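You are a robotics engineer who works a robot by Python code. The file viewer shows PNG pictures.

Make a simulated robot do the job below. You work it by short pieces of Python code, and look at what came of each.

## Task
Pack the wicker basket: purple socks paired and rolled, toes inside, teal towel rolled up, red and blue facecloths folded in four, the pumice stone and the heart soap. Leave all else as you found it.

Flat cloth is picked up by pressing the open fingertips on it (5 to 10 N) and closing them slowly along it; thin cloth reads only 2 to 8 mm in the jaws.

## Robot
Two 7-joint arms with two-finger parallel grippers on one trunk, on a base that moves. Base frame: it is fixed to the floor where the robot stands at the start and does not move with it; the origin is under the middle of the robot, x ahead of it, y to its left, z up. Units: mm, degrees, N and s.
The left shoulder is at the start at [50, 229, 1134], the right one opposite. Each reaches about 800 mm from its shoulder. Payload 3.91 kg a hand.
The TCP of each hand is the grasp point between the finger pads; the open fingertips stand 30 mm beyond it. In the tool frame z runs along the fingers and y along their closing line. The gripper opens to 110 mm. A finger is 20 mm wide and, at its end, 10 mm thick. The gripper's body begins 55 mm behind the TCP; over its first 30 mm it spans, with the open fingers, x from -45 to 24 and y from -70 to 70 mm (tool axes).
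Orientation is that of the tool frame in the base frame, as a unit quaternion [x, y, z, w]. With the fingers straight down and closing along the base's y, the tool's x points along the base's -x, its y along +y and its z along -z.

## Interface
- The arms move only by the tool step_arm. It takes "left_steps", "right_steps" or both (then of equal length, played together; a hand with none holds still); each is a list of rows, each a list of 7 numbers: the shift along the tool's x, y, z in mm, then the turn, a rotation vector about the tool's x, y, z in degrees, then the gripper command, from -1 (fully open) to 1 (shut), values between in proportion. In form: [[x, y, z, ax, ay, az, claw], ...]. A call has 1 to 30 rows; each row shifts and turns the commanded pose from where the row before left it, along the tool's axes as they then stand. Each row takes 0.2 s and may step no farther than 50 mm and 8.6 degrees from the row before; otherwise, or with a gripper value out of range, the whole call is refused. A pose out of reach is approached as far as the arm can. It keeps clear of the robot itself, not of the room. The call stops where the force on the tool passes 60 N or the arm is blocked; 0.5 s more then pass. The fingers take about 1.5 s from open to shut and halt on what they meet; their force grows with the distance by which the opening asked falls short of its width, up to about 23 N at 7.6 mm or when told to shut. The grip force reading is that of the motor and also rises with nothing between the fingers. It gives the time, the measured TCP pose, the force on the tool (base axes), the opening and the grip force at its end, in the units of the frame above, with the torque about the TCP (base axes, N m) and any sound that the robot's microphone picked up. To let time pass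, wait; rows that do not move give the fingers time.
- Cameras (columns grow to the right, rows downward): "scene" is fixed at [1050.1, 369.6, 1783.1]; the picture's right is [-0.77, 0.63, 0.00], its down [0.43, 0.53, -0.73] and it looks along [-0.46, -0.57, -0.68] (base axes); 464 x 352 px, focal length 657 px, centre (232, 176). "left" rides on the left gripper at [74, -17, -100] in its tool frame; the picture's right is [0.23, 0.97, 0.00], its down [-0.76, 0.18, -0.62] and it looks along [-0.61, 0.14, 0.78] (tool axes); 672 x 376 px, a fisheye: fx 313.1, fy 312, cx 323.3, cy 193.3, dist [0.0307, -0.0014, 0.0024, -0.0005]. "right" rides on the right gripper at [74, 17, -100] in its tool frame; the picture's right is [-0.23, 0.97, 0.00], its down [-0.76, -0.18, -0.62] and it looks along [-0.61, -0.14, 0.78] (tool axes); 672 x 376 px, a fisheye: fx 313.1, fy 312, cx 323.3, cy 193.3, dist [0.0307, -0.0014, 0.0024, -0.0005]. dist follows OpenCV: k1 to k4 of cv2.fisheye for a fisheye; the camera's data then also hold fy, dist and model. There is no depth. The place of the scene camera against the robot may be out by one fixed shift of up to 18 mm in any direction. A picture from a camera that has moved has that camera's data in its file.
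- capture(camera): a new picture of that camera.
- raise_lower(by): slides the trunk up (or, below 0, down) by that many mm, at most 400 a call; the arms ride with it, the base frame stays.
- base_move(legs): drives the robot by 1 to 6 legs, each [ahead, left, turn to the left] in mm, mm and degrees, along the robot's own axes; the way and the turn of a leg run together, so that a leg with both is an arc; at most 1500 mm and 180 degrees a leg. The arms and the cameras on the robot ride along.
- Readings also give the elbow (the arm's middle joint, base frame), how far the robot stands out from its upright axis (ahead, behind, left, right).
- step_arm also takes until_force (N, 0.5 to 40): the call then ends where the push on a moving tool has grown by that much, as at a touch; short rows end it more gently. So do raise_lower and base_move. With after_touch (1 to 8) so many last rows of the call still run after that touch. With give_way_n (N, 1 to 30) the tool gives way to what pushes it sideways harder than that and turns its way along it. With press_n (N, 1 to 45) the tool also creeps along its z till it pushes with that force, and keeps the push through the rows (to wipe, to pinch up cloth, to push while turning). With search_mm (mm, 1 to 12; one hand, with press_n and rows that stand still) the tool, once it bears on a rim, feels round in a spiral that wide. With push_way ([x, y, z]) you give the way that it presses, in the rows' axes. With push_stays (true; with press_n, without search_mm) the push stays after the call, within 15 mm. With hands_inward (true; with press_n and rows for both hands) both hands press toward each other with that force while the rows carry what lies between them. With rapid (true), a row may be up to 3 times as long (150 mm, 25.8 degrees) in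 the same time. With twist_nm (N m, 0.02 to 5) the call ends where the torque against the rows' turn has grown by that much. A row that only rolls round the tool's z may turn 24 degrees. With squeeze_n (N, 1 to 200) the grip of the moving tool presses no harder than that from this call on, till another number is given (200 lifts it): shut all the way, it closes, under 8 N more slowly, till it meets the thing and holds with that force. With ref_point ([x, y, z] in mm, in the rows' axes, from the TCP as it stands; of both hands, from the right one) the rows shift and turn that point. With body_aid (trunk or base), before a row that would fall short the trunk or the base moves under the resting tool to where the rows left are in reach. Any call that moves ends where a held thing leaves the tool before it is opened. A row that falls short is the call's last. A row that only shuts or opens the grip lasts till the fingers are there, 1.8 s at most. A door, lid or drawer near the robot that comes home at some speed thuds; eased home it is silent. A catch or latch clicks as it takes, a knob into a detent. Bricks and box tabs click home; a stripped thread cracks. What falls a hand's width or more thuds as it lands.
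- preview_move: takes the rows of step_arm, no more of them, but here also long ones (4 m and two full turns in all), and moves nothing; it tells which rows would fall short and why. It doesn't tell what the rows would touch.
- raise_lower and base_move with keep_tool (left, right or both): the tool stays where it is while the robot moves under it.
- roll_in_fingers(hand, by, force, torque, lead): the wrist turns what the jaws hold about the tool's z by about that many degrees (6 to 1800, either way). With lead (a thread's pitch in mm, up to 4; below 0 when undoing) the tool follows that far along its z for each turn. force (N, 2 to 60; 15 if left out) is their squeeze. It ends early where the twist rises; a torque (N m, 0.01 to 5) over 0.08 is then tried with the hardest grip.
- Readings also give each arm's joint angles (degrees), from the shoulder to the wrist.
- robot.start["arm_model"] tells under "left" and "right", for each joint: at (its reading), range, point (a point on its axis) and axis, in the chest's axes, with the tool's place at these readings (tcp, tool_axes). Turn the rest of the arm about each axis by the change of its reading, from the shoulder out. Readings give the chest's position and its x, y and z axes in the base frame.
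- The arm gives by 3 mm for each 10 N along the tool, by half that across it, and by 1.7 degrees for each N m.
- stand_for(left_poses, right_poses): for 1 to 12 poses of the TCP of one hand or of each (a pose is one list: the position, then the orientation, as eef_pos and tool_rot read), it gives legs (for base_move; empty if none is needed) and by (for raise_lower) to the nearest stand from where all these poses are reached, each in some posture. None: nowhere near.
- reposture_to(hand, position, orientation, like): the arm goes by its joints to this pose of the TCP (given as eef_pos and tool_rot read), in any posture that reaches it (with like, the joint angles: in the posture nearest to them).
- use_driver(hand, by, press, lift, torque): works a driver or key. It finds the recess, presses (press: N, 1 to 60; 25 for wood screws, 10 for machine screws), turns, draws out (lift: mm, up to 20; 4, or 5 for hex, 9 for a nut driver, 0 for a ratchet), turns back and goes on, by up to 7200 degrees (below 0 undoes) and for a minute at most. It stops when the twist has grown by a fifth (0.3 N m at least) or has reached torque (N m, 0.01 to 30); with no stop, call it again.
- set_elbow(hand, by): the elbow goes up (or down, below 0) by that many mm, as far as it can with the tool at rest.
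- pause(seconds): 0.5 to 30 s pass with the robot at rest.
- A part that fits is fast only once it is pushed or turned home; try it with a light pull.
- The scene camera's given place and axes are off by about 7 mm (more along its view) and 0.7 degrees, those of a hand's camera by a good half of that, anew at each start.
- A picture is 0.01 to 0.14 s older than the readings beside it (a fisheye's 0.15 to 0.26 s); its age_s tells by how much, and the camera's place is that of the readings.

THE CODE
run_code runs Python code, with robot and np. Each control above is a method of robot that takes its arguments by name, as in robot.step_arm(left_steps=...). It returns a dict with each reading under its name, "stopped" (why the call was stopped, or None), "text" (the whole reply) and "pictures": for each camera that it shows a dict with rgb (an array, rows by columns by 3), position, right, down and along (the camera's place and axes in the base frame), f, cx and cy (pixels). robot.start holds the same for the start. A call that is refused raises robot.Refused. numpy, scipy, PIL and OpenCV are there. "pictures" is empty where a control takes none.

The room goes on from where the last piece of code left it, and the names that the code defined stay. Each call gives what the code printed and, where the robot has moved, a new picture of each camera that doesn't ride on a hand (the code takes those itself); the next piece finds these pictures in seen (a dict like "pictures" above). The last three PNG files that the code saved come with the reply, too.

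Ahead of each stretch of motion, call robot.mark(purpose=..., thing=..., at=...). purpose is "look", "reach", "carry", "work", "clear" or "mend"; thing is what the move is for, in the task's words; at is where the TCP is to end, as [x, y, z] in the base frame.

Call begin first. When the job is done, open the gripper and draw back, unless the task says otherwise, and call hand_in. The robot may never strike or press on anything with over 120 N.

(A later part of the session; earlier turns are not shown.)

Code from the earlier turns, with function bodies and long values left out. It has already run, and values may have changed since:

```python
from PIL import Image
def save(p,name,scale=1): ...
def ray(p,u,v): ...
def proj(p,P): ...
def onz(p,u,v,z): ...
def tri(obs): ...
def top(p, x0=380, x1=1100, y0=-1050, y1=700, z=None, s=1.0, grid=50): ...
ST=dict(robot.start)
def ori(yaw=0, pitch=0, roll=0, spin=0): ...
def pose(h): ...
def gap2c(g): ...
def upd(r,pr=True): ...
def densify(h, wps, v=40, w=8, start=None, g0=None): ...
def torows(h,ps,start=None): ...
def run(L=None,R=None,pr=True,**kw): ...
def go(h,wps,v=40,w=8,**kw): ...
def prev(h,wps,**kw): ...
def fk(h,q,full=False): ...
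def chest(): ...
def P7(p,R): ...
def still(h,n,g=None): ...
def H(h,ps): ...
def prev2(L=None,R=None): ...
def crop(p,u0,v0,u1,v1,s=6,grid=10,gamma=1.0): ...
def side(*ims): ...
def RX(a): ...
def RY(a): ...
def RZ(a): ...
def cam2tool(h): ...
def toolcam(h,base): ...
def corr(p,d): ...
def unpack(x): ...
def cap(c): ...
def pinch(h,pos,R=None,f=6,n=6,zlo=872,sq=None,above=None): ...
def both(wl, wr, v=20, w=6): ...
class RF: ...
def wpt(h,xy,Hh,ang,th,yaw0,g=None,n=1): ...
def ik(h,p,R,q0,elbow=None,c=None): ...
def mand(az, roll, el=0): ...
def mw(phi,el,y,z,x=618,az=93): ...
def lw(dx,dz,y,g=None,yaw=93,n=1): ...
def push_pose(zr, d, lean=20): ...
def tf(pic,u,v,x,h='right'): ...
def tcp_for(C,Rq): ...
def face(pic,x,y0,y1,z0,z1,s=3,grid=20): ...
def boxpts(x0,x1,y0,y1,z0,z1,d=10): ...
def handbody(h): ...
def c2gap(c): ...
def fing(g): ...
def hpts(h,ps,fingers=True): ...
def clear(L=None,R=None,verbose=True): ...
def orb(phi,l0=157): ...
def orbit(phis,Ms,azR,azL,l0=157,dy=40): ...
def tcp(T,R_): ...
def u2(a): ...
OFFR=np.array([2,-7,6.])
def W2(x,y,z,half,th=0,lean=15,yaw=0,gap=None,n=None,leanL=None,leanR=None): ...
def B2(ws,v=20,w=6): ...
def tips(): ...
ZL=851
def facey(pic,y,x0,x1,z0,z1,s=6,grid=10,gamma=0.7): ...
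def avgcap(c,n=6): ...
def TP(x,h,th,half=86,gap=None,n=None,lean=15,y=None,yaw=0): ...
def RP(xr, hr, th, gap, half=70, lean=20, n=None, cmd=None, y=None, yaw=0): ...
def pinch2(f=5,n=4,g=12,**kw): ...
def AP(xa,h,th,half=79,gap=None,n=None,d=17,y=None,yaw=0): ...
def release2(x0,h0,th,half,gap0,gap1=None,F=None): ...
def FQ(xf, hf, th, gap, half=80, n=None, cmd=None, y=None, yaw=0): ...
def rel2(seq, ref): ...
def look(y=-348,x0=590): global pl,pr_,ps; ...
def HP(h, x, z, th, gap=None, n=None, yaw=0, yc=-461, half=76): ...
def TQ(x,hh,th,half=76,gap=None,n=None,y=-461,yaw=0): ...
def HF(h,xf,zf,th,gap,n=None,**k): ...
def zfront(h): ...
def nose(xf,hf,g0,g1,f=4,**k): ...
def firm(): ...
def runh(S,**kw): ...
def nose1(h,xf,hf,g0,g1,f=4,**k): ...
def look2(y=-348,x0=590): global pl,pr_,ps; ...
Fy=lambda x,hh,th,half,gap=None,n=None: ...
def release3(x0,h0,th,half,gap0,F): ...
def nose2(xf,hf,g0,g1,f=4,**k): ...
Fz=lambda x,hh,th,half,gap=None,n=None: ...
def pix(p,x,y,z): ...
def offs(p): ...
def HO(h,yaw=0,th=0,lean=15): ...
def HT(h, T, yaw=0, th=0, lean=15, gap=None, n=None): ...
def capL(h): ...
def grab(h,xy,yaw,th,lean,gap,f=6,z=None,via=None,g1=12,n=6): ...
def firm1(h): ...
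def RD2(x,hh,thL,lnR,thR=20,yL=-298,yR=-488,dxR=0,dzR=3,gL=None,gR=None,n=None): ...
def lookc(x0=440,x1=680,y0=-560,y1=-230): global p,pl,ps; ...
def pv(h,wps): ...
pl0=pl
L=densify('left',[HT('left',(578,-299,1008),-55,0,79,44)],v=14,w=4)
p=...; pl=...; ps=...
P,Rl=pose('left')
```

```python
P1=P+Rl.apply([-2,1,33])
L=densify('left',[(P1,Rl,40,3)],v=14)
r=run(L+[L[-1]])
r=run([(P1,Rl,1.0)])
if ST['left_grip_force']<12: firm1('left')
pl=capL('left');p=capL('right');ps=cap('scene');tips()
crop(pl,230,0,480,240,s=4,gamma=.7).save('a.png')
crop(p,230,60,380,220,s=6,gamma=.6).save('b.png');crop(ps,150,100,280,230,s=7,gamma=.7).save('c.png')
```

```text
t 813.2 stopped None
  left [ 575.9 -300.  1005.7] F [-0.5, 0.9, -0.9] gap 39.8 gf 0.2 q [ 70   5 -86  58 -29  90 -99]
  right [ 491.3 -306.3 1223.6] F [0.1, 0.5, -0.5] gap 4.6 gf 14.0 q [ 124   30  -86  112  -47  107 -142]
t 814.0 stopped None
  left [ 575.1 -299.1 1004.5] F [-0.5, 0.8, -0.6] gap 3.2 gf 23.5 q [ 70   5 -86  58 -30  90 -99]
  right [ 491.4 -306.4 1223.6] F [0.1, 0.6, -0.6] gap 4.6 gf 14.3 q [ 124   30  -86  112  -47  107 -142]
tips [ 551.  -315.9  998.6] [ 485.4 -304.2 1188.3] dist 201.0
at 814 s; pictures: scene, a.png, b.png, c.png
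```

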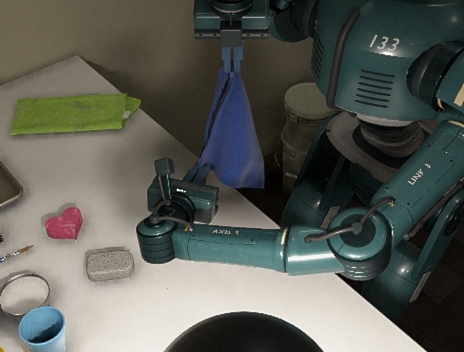

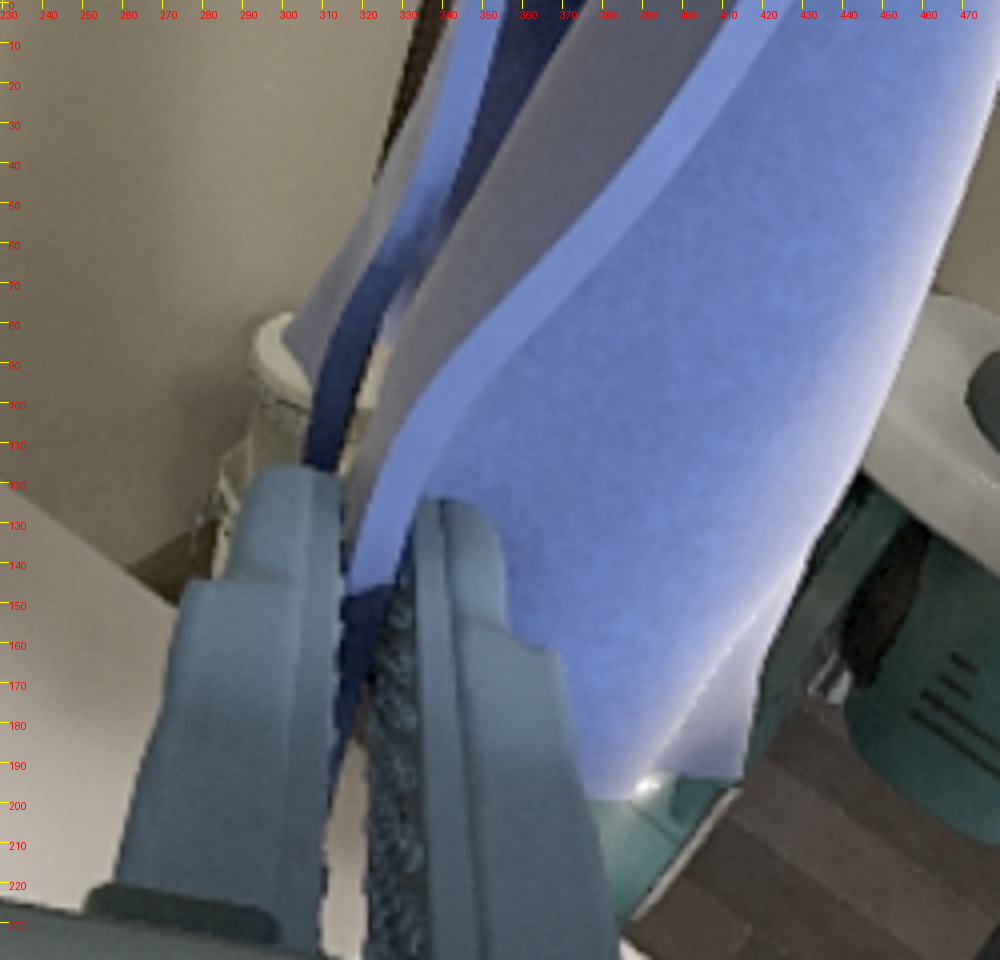

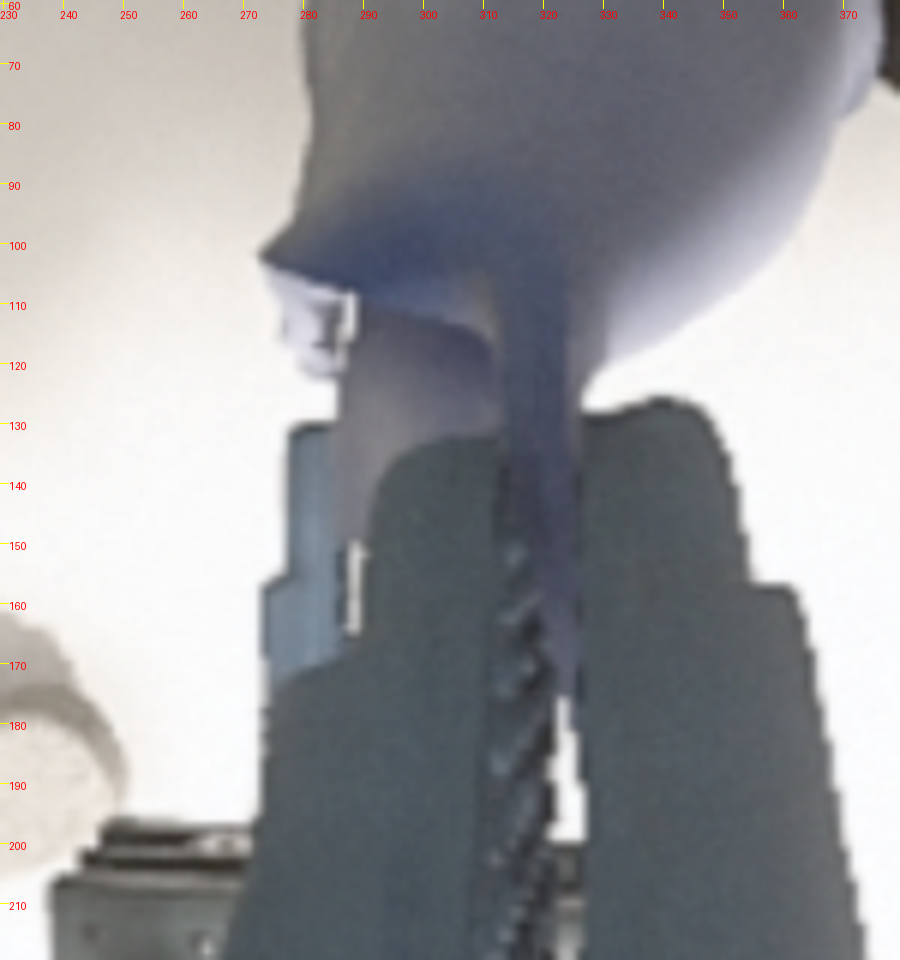

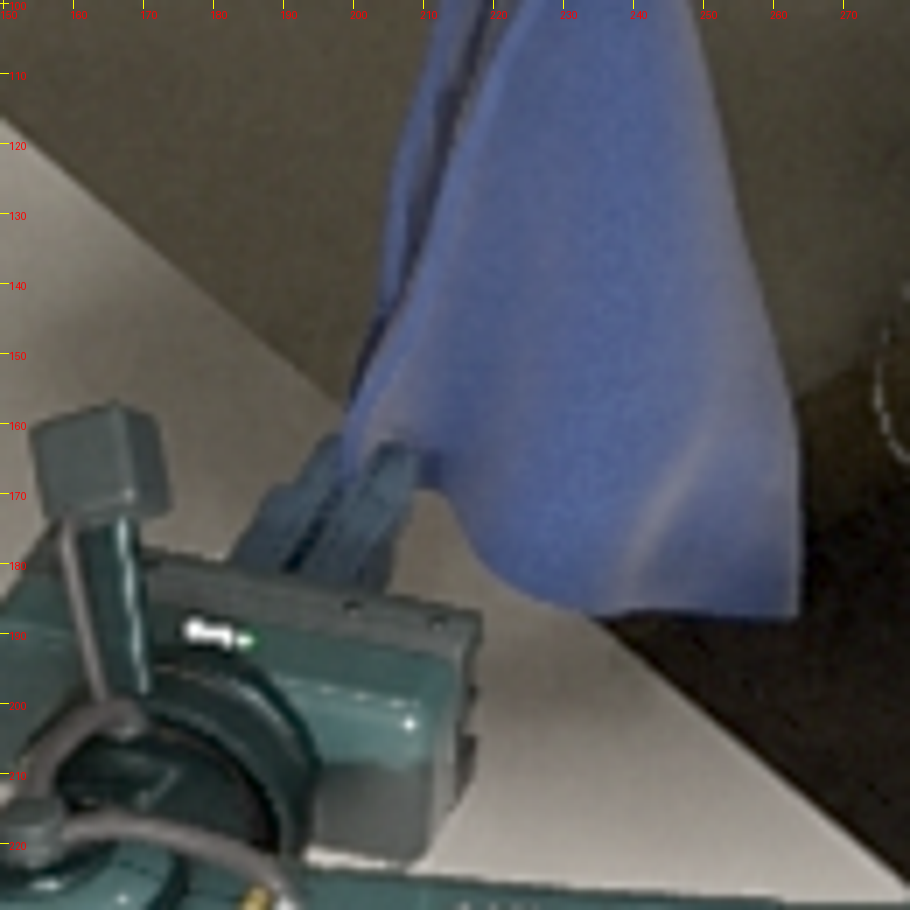

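```python
def rel(az,al,d): 
    a,b=np.radians([az,al]);return d*np.array([np.cos(a)*np.cos(b),np.sin(a)*np.cos(b),-np.sin(b)])
K=[((552,-300,1018),30,63,196,(-45,0,69),(128,4,8)),((540,-295,1054),62,45,194,(-28,-3,52),(112,10,-2)),((520,-296,1093),82,22,192,(-10,-7,30),(98,16,-12)),((505,-298,1113),90,1,192,(0,-10,10),(90,22,-22))]
ws=[]
for Lp,az,al,d,ol,orr in K:
    Rp=np.array(Lp)-rel(az,al,d);print(Lp,Rp.round());ws.append((HT('left',Lp,*ol),HT('right',Rp,*orr)))
L,R=B2(ws,v=18,w=5);print(len(L),ZL);o=clear(L,R)
dd=[np.linalg.norm(a[0]+a[1].apply([0,0,30])-b[0]-b[1].apply([0,0,30])+OFFR) for a,b in zip(L,R)];print(np.round(dd))
if o[:,0].min()>15 and prev2(L,R):
    robot.mark(purpose='work',thing='blue facecloth',at=[float(v) for v in L[-1][0]])
    r=run(L+[L[-1]]*3,R+[R[-1]]*3)
    pl=capL('left');p=capL('right');ps=cap('scene');tips()
    side(Image.fromarray(pl['rgb']),Image.fromarray(p['rgb'])).save('a.png');crop(ps,100,20,330,260,s=4,gamma=.7).save('c.png')
```

```text
(552, -300, 1018) [ 475. -344. 1193.]
(540, -295, 1054) [ 476. -416. 1191.]
(520, -296, 1093) [ 495. -472. 1165.]
(505, -298, 1113) [ 505. -490. 1116.]
19 851
min hand-hand 88 (row 18), body over table L 132 R 304, basket 400 (row 2)
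[197. 196. 196. 192. 190. 190. 191. 194. 190. 188. 187. 187. 189. 192.
 190. 188. 188. 189. 192.]
PREV every row is in reach
t 819.9 stopped None
  left [ 510.2 -292.7 1142.9] F [0.0, -0.3, -0.6] gap 3.0 gf 23.6 q [ 128    5 -105   98  -41   67  -10]
  right [ 495.7 -507.4 1148.5] F [-0.3, 0.3, 0.2] gap 4.1 gf 22.9 q [ 118  101  -86  139  -68   84 -133]
tips [ 505.1 -298.  1113.8] [ 504.8 -490.1 1116.6] dist 192.0
at 820 s; pictures: scene, a.png, c.png
```

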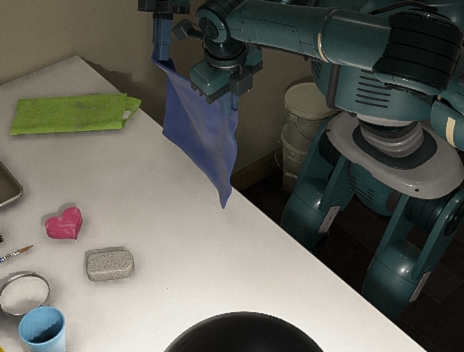

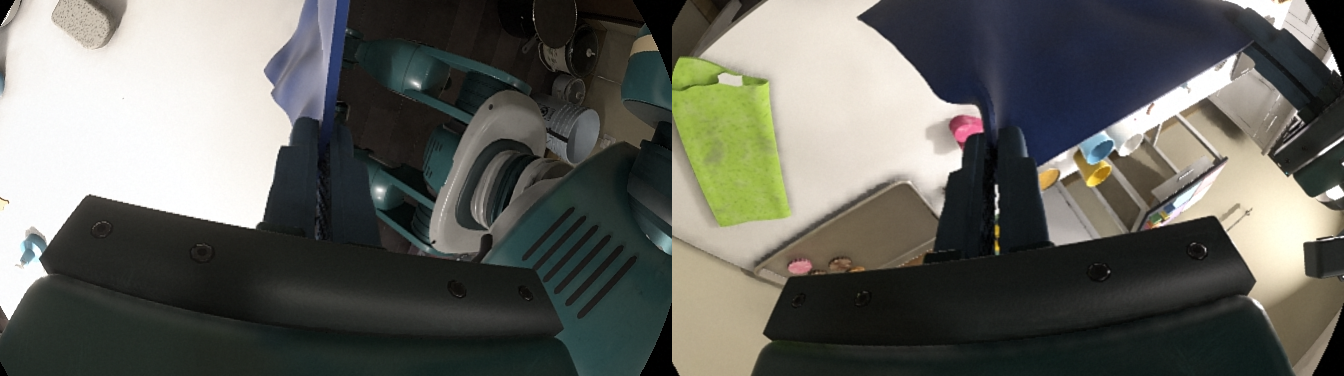

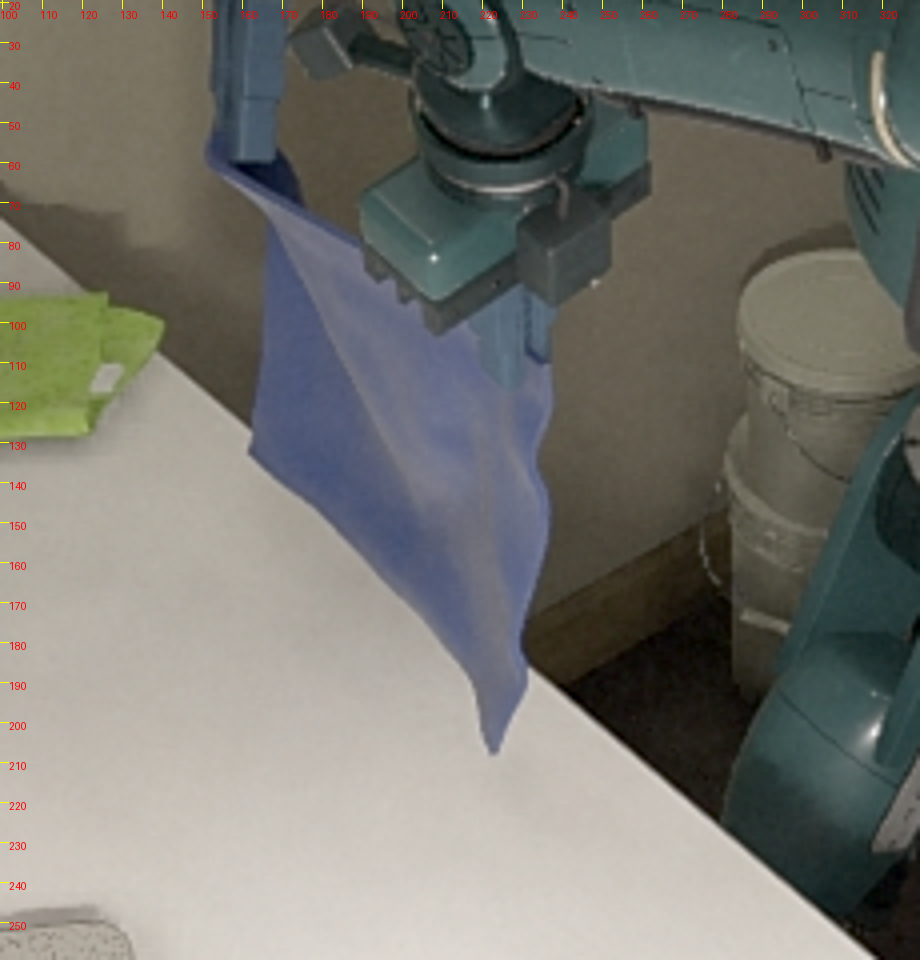

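```python
def onx(p,u,v,x):
    d=ray(p,u,v);return (p['position']+d*(x-p['position'][0])/d[0]).round()
print(onx(ps,162,133,505),onx(ps,223,208,505),onx(ps,223,208,520))
print(tri([(ps,162,133),(p,186,18)]),tri([(ps,162,133),(pl,264,70)]))
robot.mark(purpose='work',thing='blue facecloth',at=[465,-293,1143])
r=robot.base_move(legs=[[-45,0,0]]);upd(r)
print(ST['robot x, y, heading'],ST['chest position'])
pl=capL('left');p=capL('right');ps=cap('scene');tips()
side(Image.fromarray(pl['rgb']),Image.fromarray(p['rgb'])).save('a.png');crop(ps,100,20,330,260,s=4,gamma=.7).save('c.png')
```

```text
[ 505. -525.  927.] [ 505. -327.  862.] [ 520. -308.  887.]
(array([ 496.1, -532.6,  915.9]), [4.0, 4.0]) (array([ 570.8, -340.6, 1089.1]), [40.4, 40.4])
t 821.2 stopped None
  left [ 464.4 -292.9 1143.1] F [-0.2, -0.3, -0.4] gap 3.0 gf 22.9 q [ 128    5 -105   98  -41   67  -10]
  right [ 450.5 -507.7 1148.4] F [-0.5, 0.4, 0.4] gap 4.1 gf 23.0 q [ 118  101  -86  139  -68   84 -133]
[149.1, -208.8, 0.7] [150.5, -206.8, 1200.3]
tips [ 459.3 -298.3 1114. ] [ 459.6 -490.4 1116.5] dist 192.1
at 821 s; pictures: scene, a.png, c.png
```

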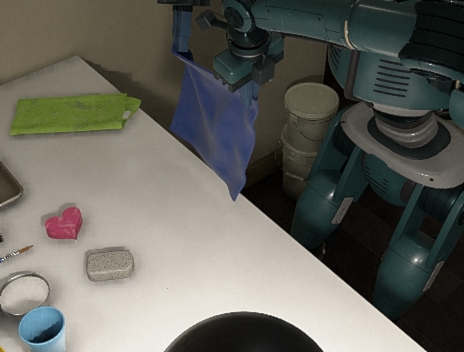

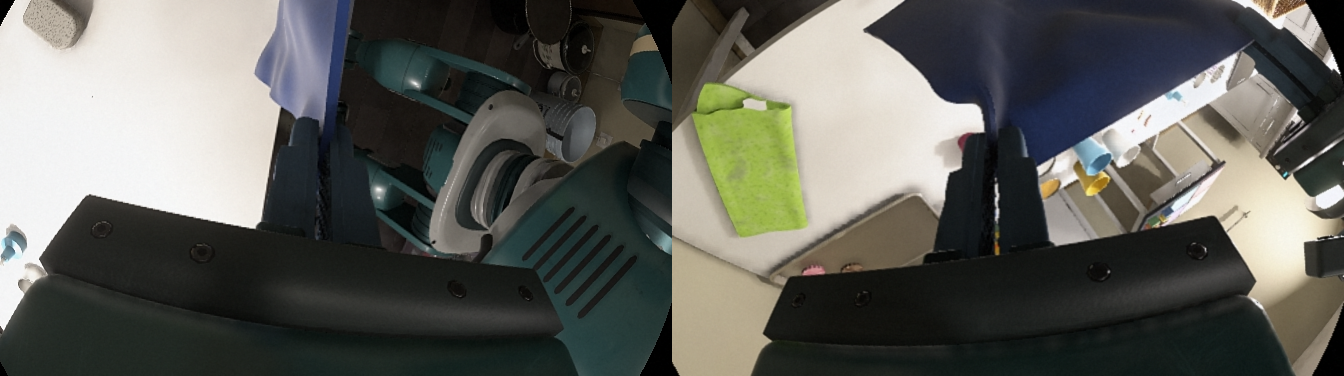

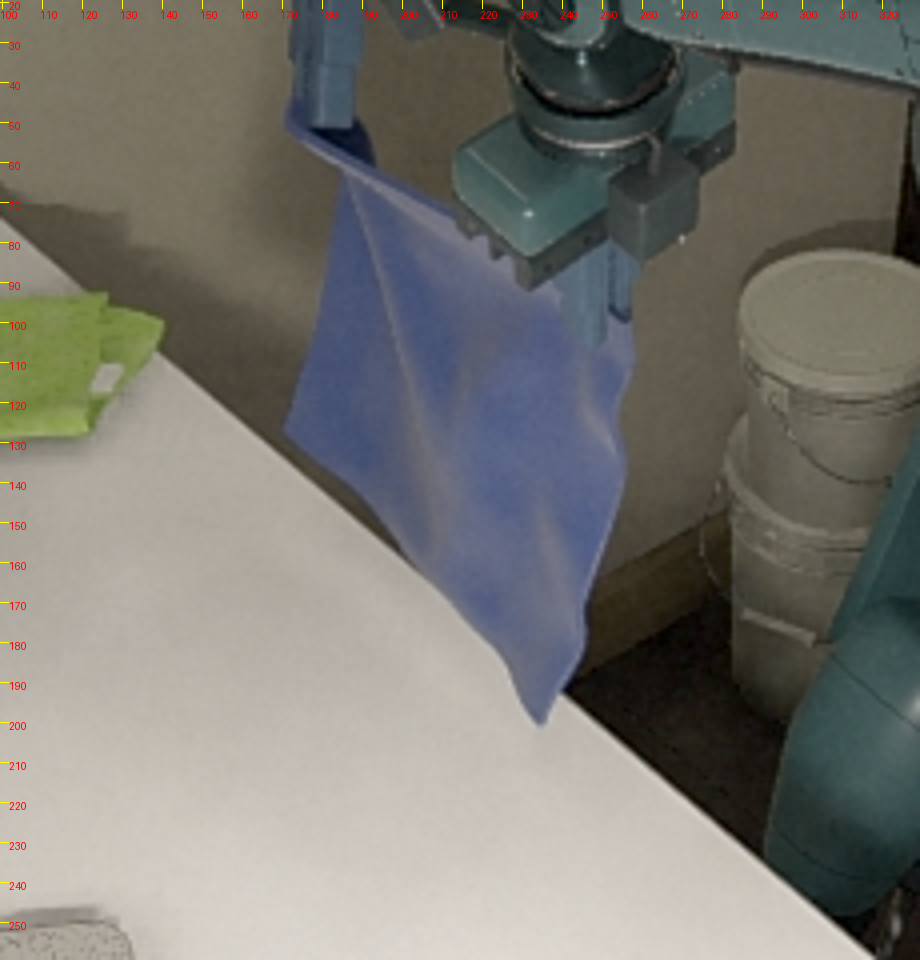

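```python
tips();print(ST['left_finger_gap'],ST['right_finger_gap'],ST['left_grip_force'],ST['right_grip_force'])
pl=capL('left');p=capL('right');ps=cap('scene')
side(Image.fromarray(pl['rgb']),Image.fromarray(p['rgb'])).save('a.png');crop(ps,100,20,330,260,s=4,gamma=.7).save('c.png')
ws=[RD2(430,250,-15,-5,yR=-490),RD2(412,225,-18,8,yR=-490),RD2(412,195,-18,12,yR=-490),RD2(438,170,-18,12,yR=-490)]
L,R=B2(ws,v=14,w=4);print(len(L));o=clear(L,R);prev2(L,R)
```

```text
tips [ 459.3 -298.3 1114. ] [ 459.6 -490.4 1116.5] dist 192.1
3.0 4.1 22.9 23.0
15
min hand-hand 79 (row 11), body over table L 221 R 218, basket 534 (row 14)
PREV every row is in reach
at 825 s; pictures: scene, a.png, c.png
```

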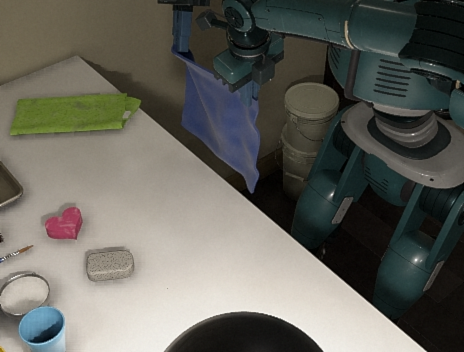

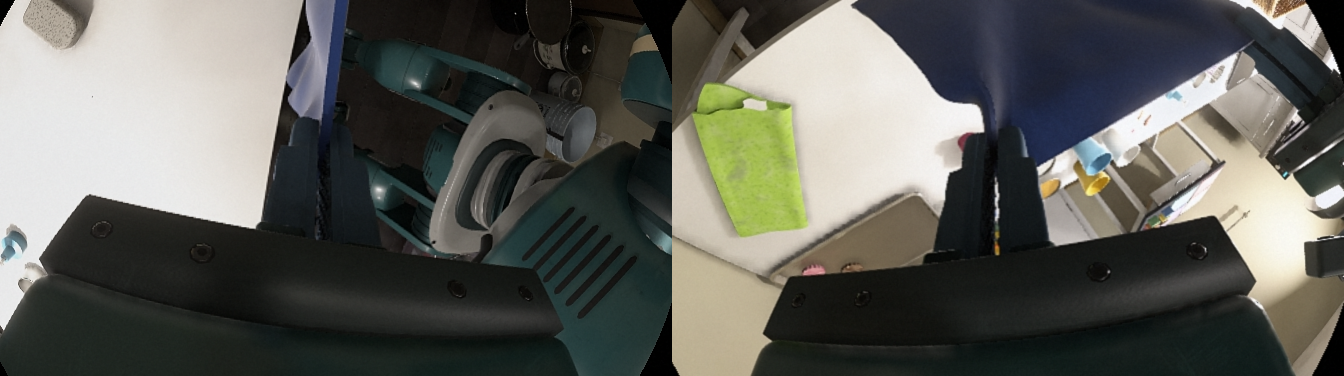

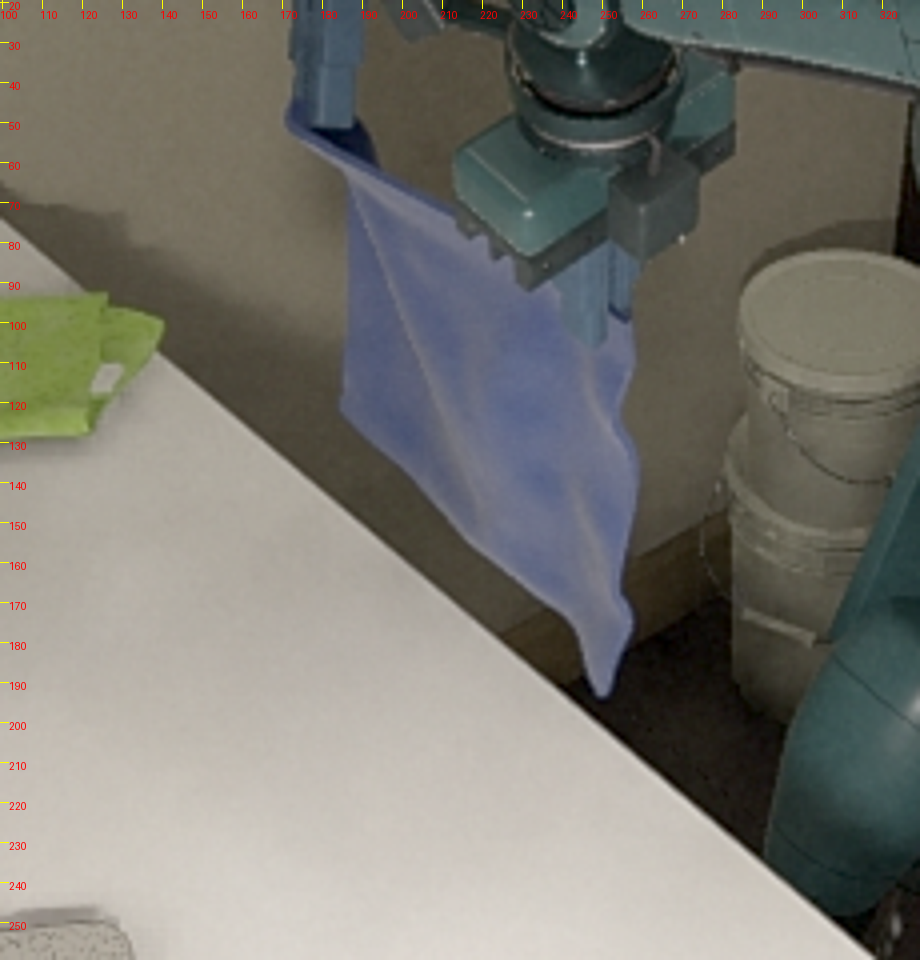

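```python
ws=[RD2(430,250,-15,-5,yR=-490),RD2(412,225,-18,8,yR=-490),RD2(412,195,-18,12,yR=-490),RD2(438,170,-18,12,yR=-490),RD2(485,150,-16,6,yR=-490),RD2(540,128,-12,-5,yR=-490),RD2(580,110,-5,-15,yR=-490)]
L,R=B2(ws,v=14,w=4);print(len(L));o=clear(L,R)
if prev2(L,R):
    robot.mark(purpose='work',thing='blue facecloth',at=[float(v) for v in L[-1][0]])
    r=run(L+[L[-1]]*2,R+[R[-1]]*2)
    pl=capL('left');p=capL('right');ps=cap('scene');tips()
    side(Image.fromarray(pl['rgb']),Image.fromarray(p['rgb'])).save('a.png');crop(ps,80,60,300,280,s=4,gamma=.7).save('c.png')
    top(p,380,700,-620,-200,z=855,s=2).save('b.png')
```

```text
27
min hand-hand 79 (row 11), body over table L 180 R 160, basket 526 (row 26)
PREV every row is in reach
t 831.8 stopped None
  left [ 582.5 -292.   989.4] F [-0.3, 0.1, -0.4] gap 3.0 gf 23.0 q [ 110   -2 -120   81  -54   57  -23]
  right [ 574.1 -506.3  997.3] F [-0.1, 0.0, -0.1] gap 4.1 gf 22.6 q [  96   80 -103  118  -85   59 -142]
tips [ 579.9 -297.3  960. ] [ 580.  -489.3  964.1] dist 192.1
at 832 s; pictures: scene, a.png, c.png, b.png
```

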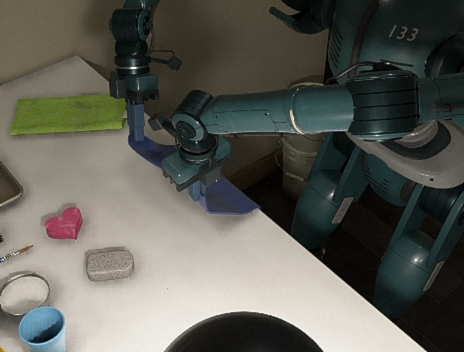

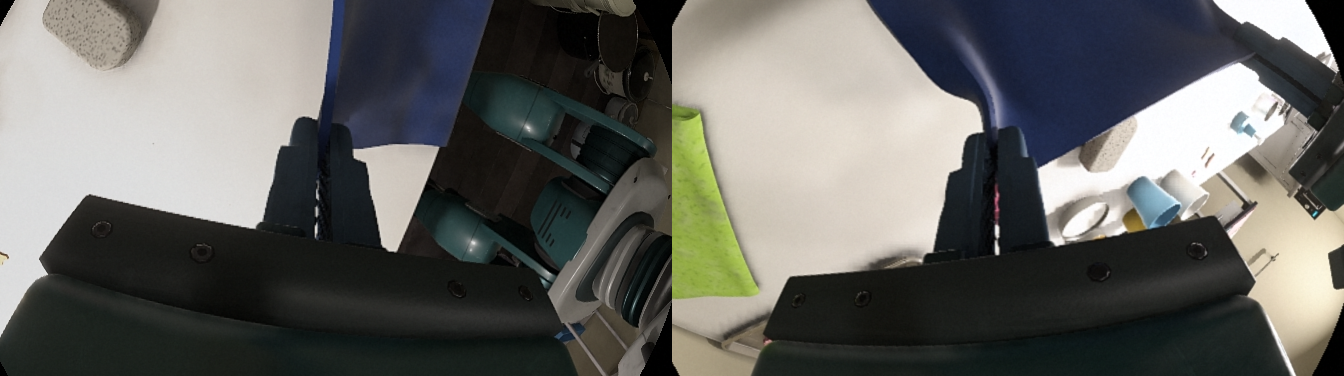

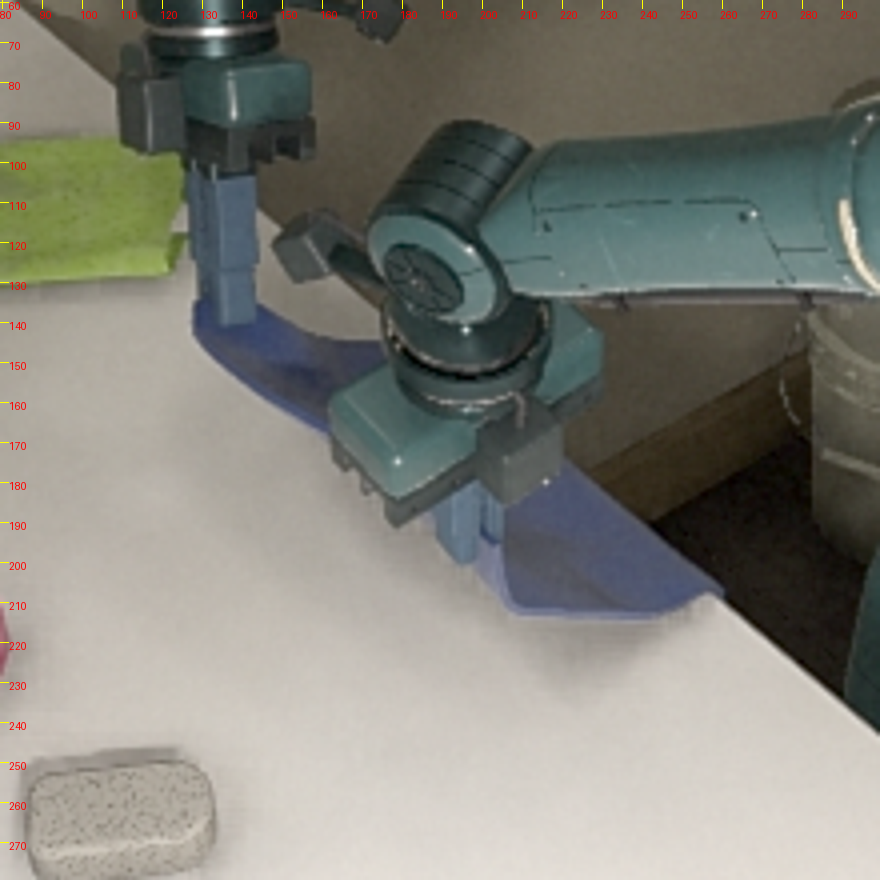

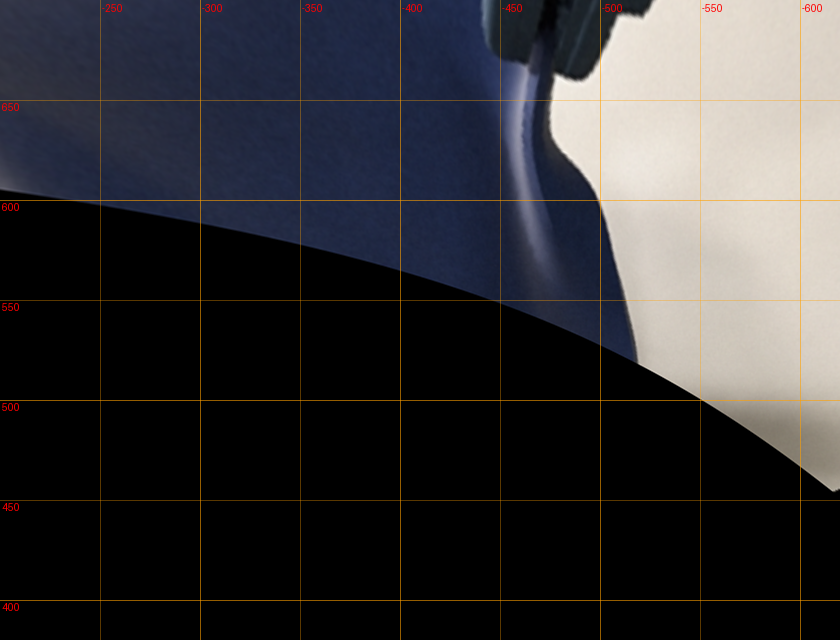

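```python
ws=[RD2(612,100,-5,-15,yR=-490),RD2(644,96,0,-20,yR=-490)]
L,R=B2(ws,v=14,w=4);print(len(L));o=clear(L,R)
if prev2(L,R):
    robot.mark(purpose='work',thing='blue facecloth',at=[float(v) for v in L[-1][0]])
    r=run(L+[L[-1]]*2,R+[R[-1]]*2)
    pl=capL('left');p=capL('right');ps=cap('scene');tips()
    side(Image.fromarray(pl['rgb']),Image.fromarray(p['rgb'])).save('a.png');crop(ps,80,60,300,280,s=4,gamma=.7).save('c.png')
    side(top(pl,420,700,-560,-230,z=855,s=2),top(ps,420,700,-560,-230,z=855,s=2)).save('b.png')
```

```text
6
min hand-hand 84 (row 2), body over table L 170 R 142, basket 524 (row 2)
PREV every row is in reach
t 833.8 stopped None
  left [ 643.7 -293.2  977. ] F [-0.1, 0.3, -0.2] gap 3.0 gf 22.5 q [ 105   -5 -121   68  -57   59  -30]
  right [ 636.1 -506.9  982. ] F [-0.2, 0.2, 0.5] gap 4.1 gf 22.6 q [  93   72 -102  107  -88   53 -143]
tips [ 643.7 -298.3  947.4] [ 644.3 -490.4  949.5] dist 192.1
at 834 s; pictures: scene, a.png, c.png, b.png
```

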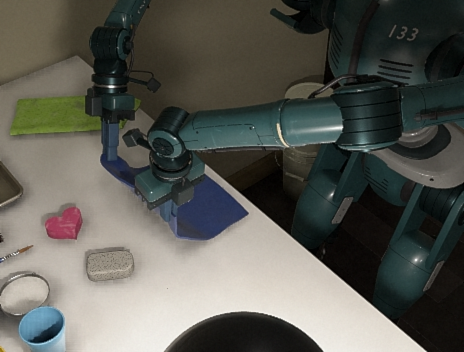

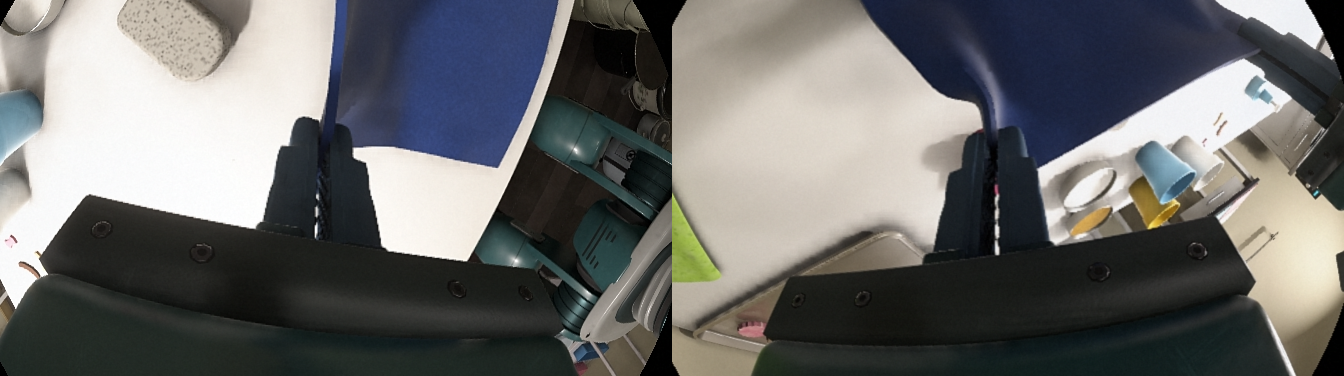

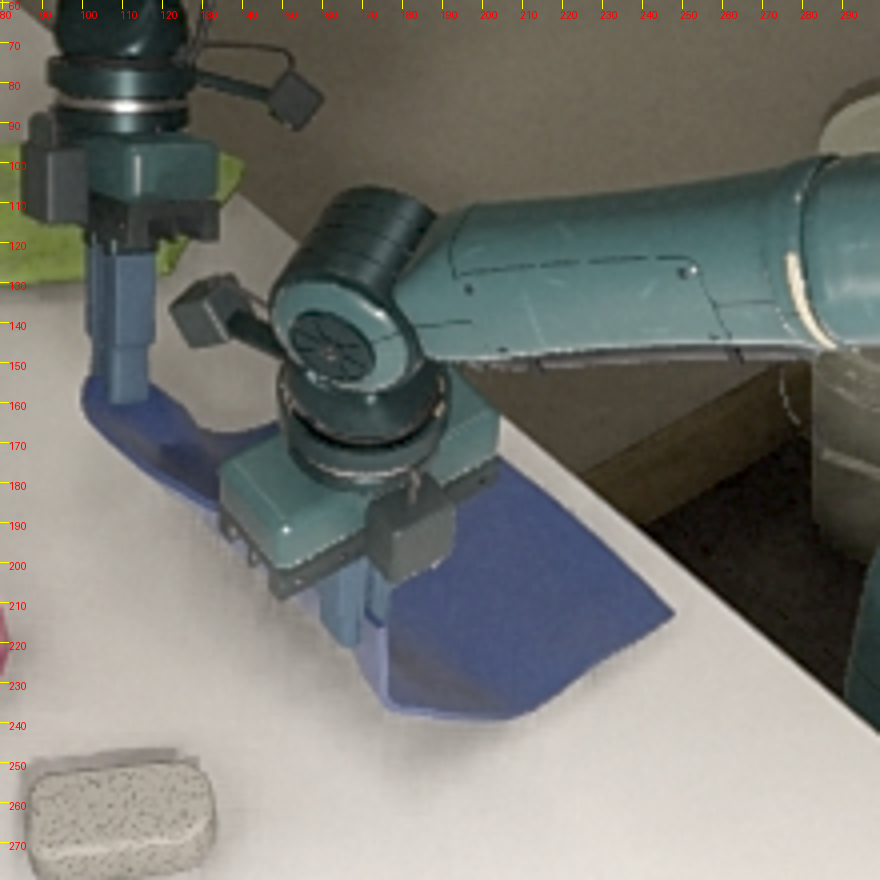

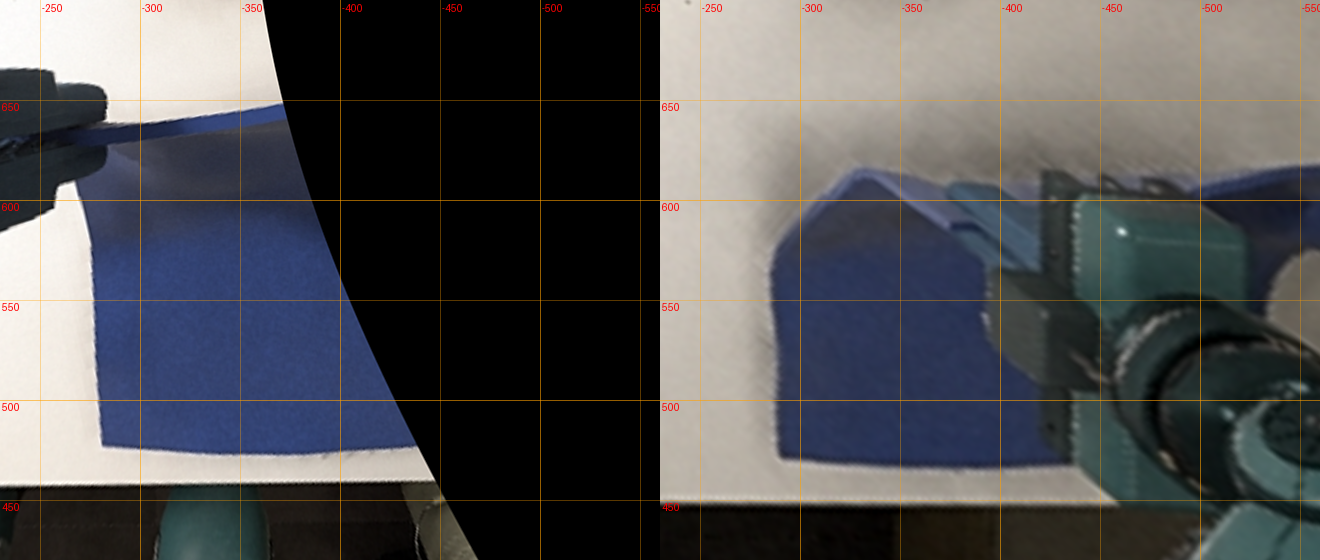

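```python
ws=[RD2(614,108,12,-30,yR=-489,dxR=3),RD2(580,104,25,-42,yR=-488,dxR=8),RD2(546,82,34,-50,yR=-487,dxR=13),RD2(522,54,36,-52,yR=-486,dxR=17)]
L,R=B2(ws,v=14,w=4);print(len(L));o=clear(L,R)
if prev2(L,R):
    robot.mark(purpose='work',thing='blue facecloth',at=[float(v) for v in L[-1][0]])
    r=run(L+[L[-1]]*2,R+[R[-1]]*2)
    pl=capL('left');p=capL('right');ps=cap('scene');tips()
    side(Image.fromarray(pl['rgb']),Image.fromarray(p['rgb'])).save('a.png');crop(ps,80,60,300,280,s=4,gamma=.7).save('c.png')
    side(top(pl,420,700,-560,-230,z=855,s=2),top(p,420,700,-560,-230,z=855,s=2)).save('b.png')
```

```text
14
min hand-hand 70 (row 13), body over table L 74 R 52, basket 511 (row 13)
PREV every row is in reach
t 839.8 stopped None
  left [ 504.8 -293.2  928.6] F [0.5, -1.2, -0.1] gap 3.0 gf 22.9 q [ 107  -12 -125  114 -129   64   50]
  right [ 518.  -498.9  931.8] F [-0.3, 0.8, 0.4] gap 4.1 gf 23.1 q [ -34   41   14  139 -146   47 -144]
tips [ 522.1 -298.5  904.7] [ 539.6 -485.6  908.4] dist 187.9
at 840 s; pictures: scene, a.png, c.png, b.png
```

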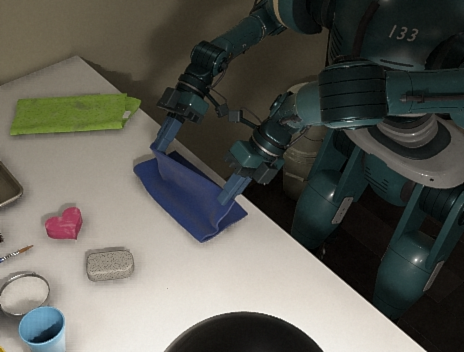

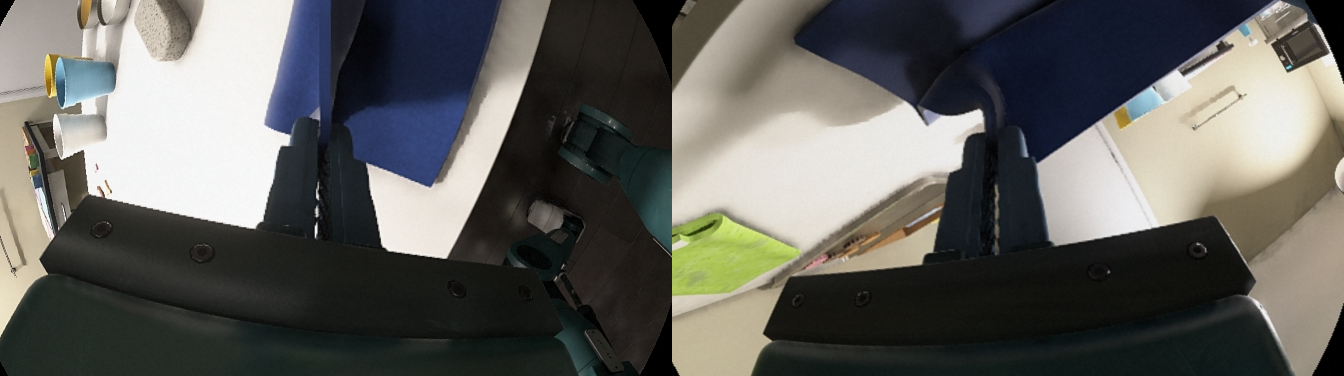

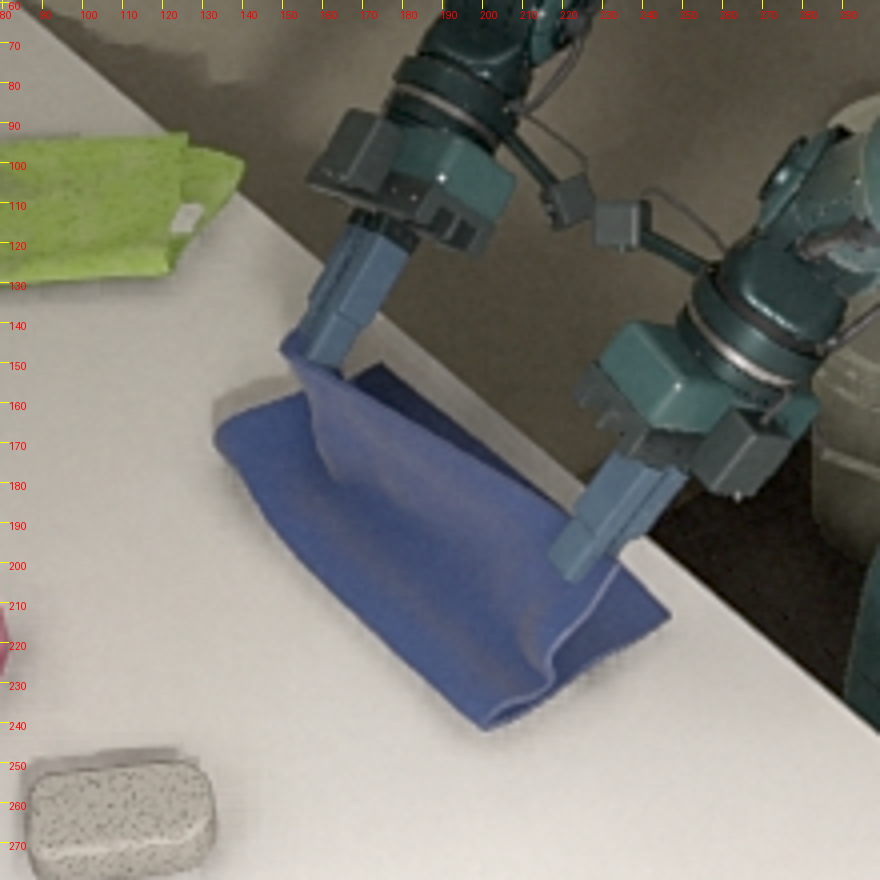

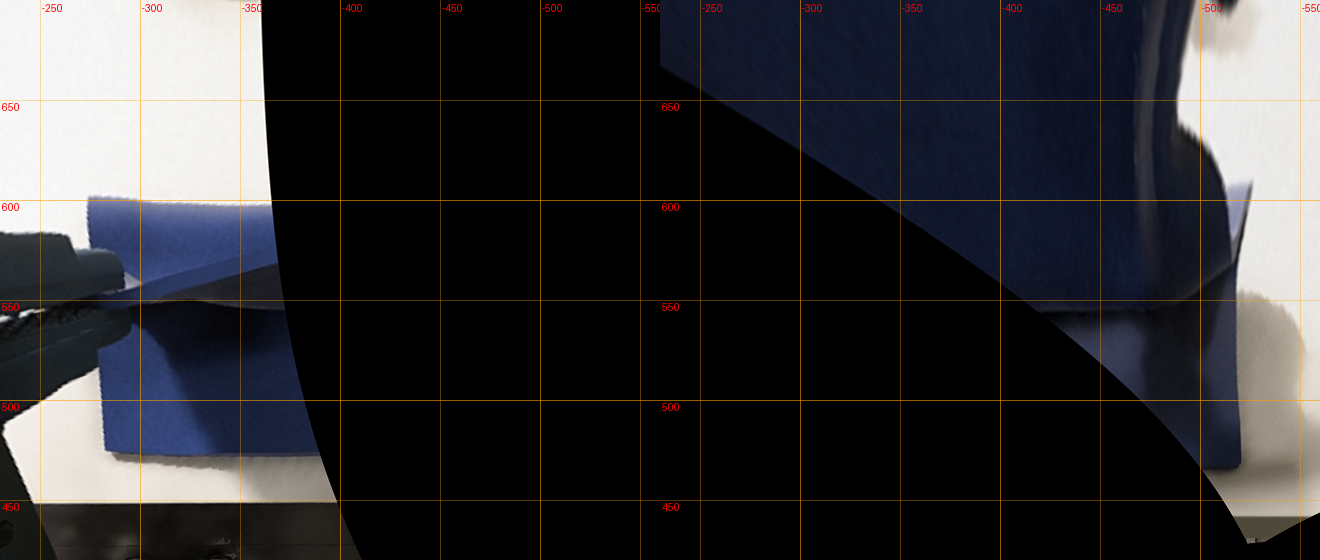

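```python
print(ST['right_elbow'],ST['left_elbow'])
ws=[RD2(508,37,37,-52,yR=-485,dxR=20),RD2(503,24,38,-52,yR=-485,dxR=21)]
L,R=B2(ws,v=9,w=4);print(len(L));o=clear(L,R)
if prev2(L,R):
    r=run(L+[L[-1]]*2,R+[R[-1]]*2)
    pl=capL('left');p=capL('right');ps=cap('scene');tips();print(ST['right_elbow'])
    side(Image.fromarray(pl['rgb']),Image.fromarray(p['rgb'])).save('a.png');crop(ps,120,120,280,260,s=6,gamma=.7).save('c.png')
    side(top(pl,420,700,-560,-230,z=855,s=2),top(p,420,700,-560,-230,z=855,s=2)).save('b.png')
```

```text
[90.0, -643.1, 998.0] [489.1, -54.1, 1279.0]
5
min hand-hand 69 (row 4), body over table L 41 R 22, basket 509 (row 4)
PREV every row is in reach
t 841.4 stopped None
  left [ 484.7 -293.1  898.1] F [0.6, -1.7, -0.1] gap 3.0 gf 23.4 q [  95  -11 -124  114 -138   76   49]
  right [ 502.5 -498.6  901.3] F [-0.6, 1.5, 0.6] gap 4.1 gf 23.0 q [ -39   38   12  136 -149   40 -148]
tips [ 502.9 -298.3  874.8] [ 524.2 -485.2  878. ] dist 188.2
[66.0, -630.0, 1001.0]
at 841 s; pictures: scene, a.png, c.png, b.png
```

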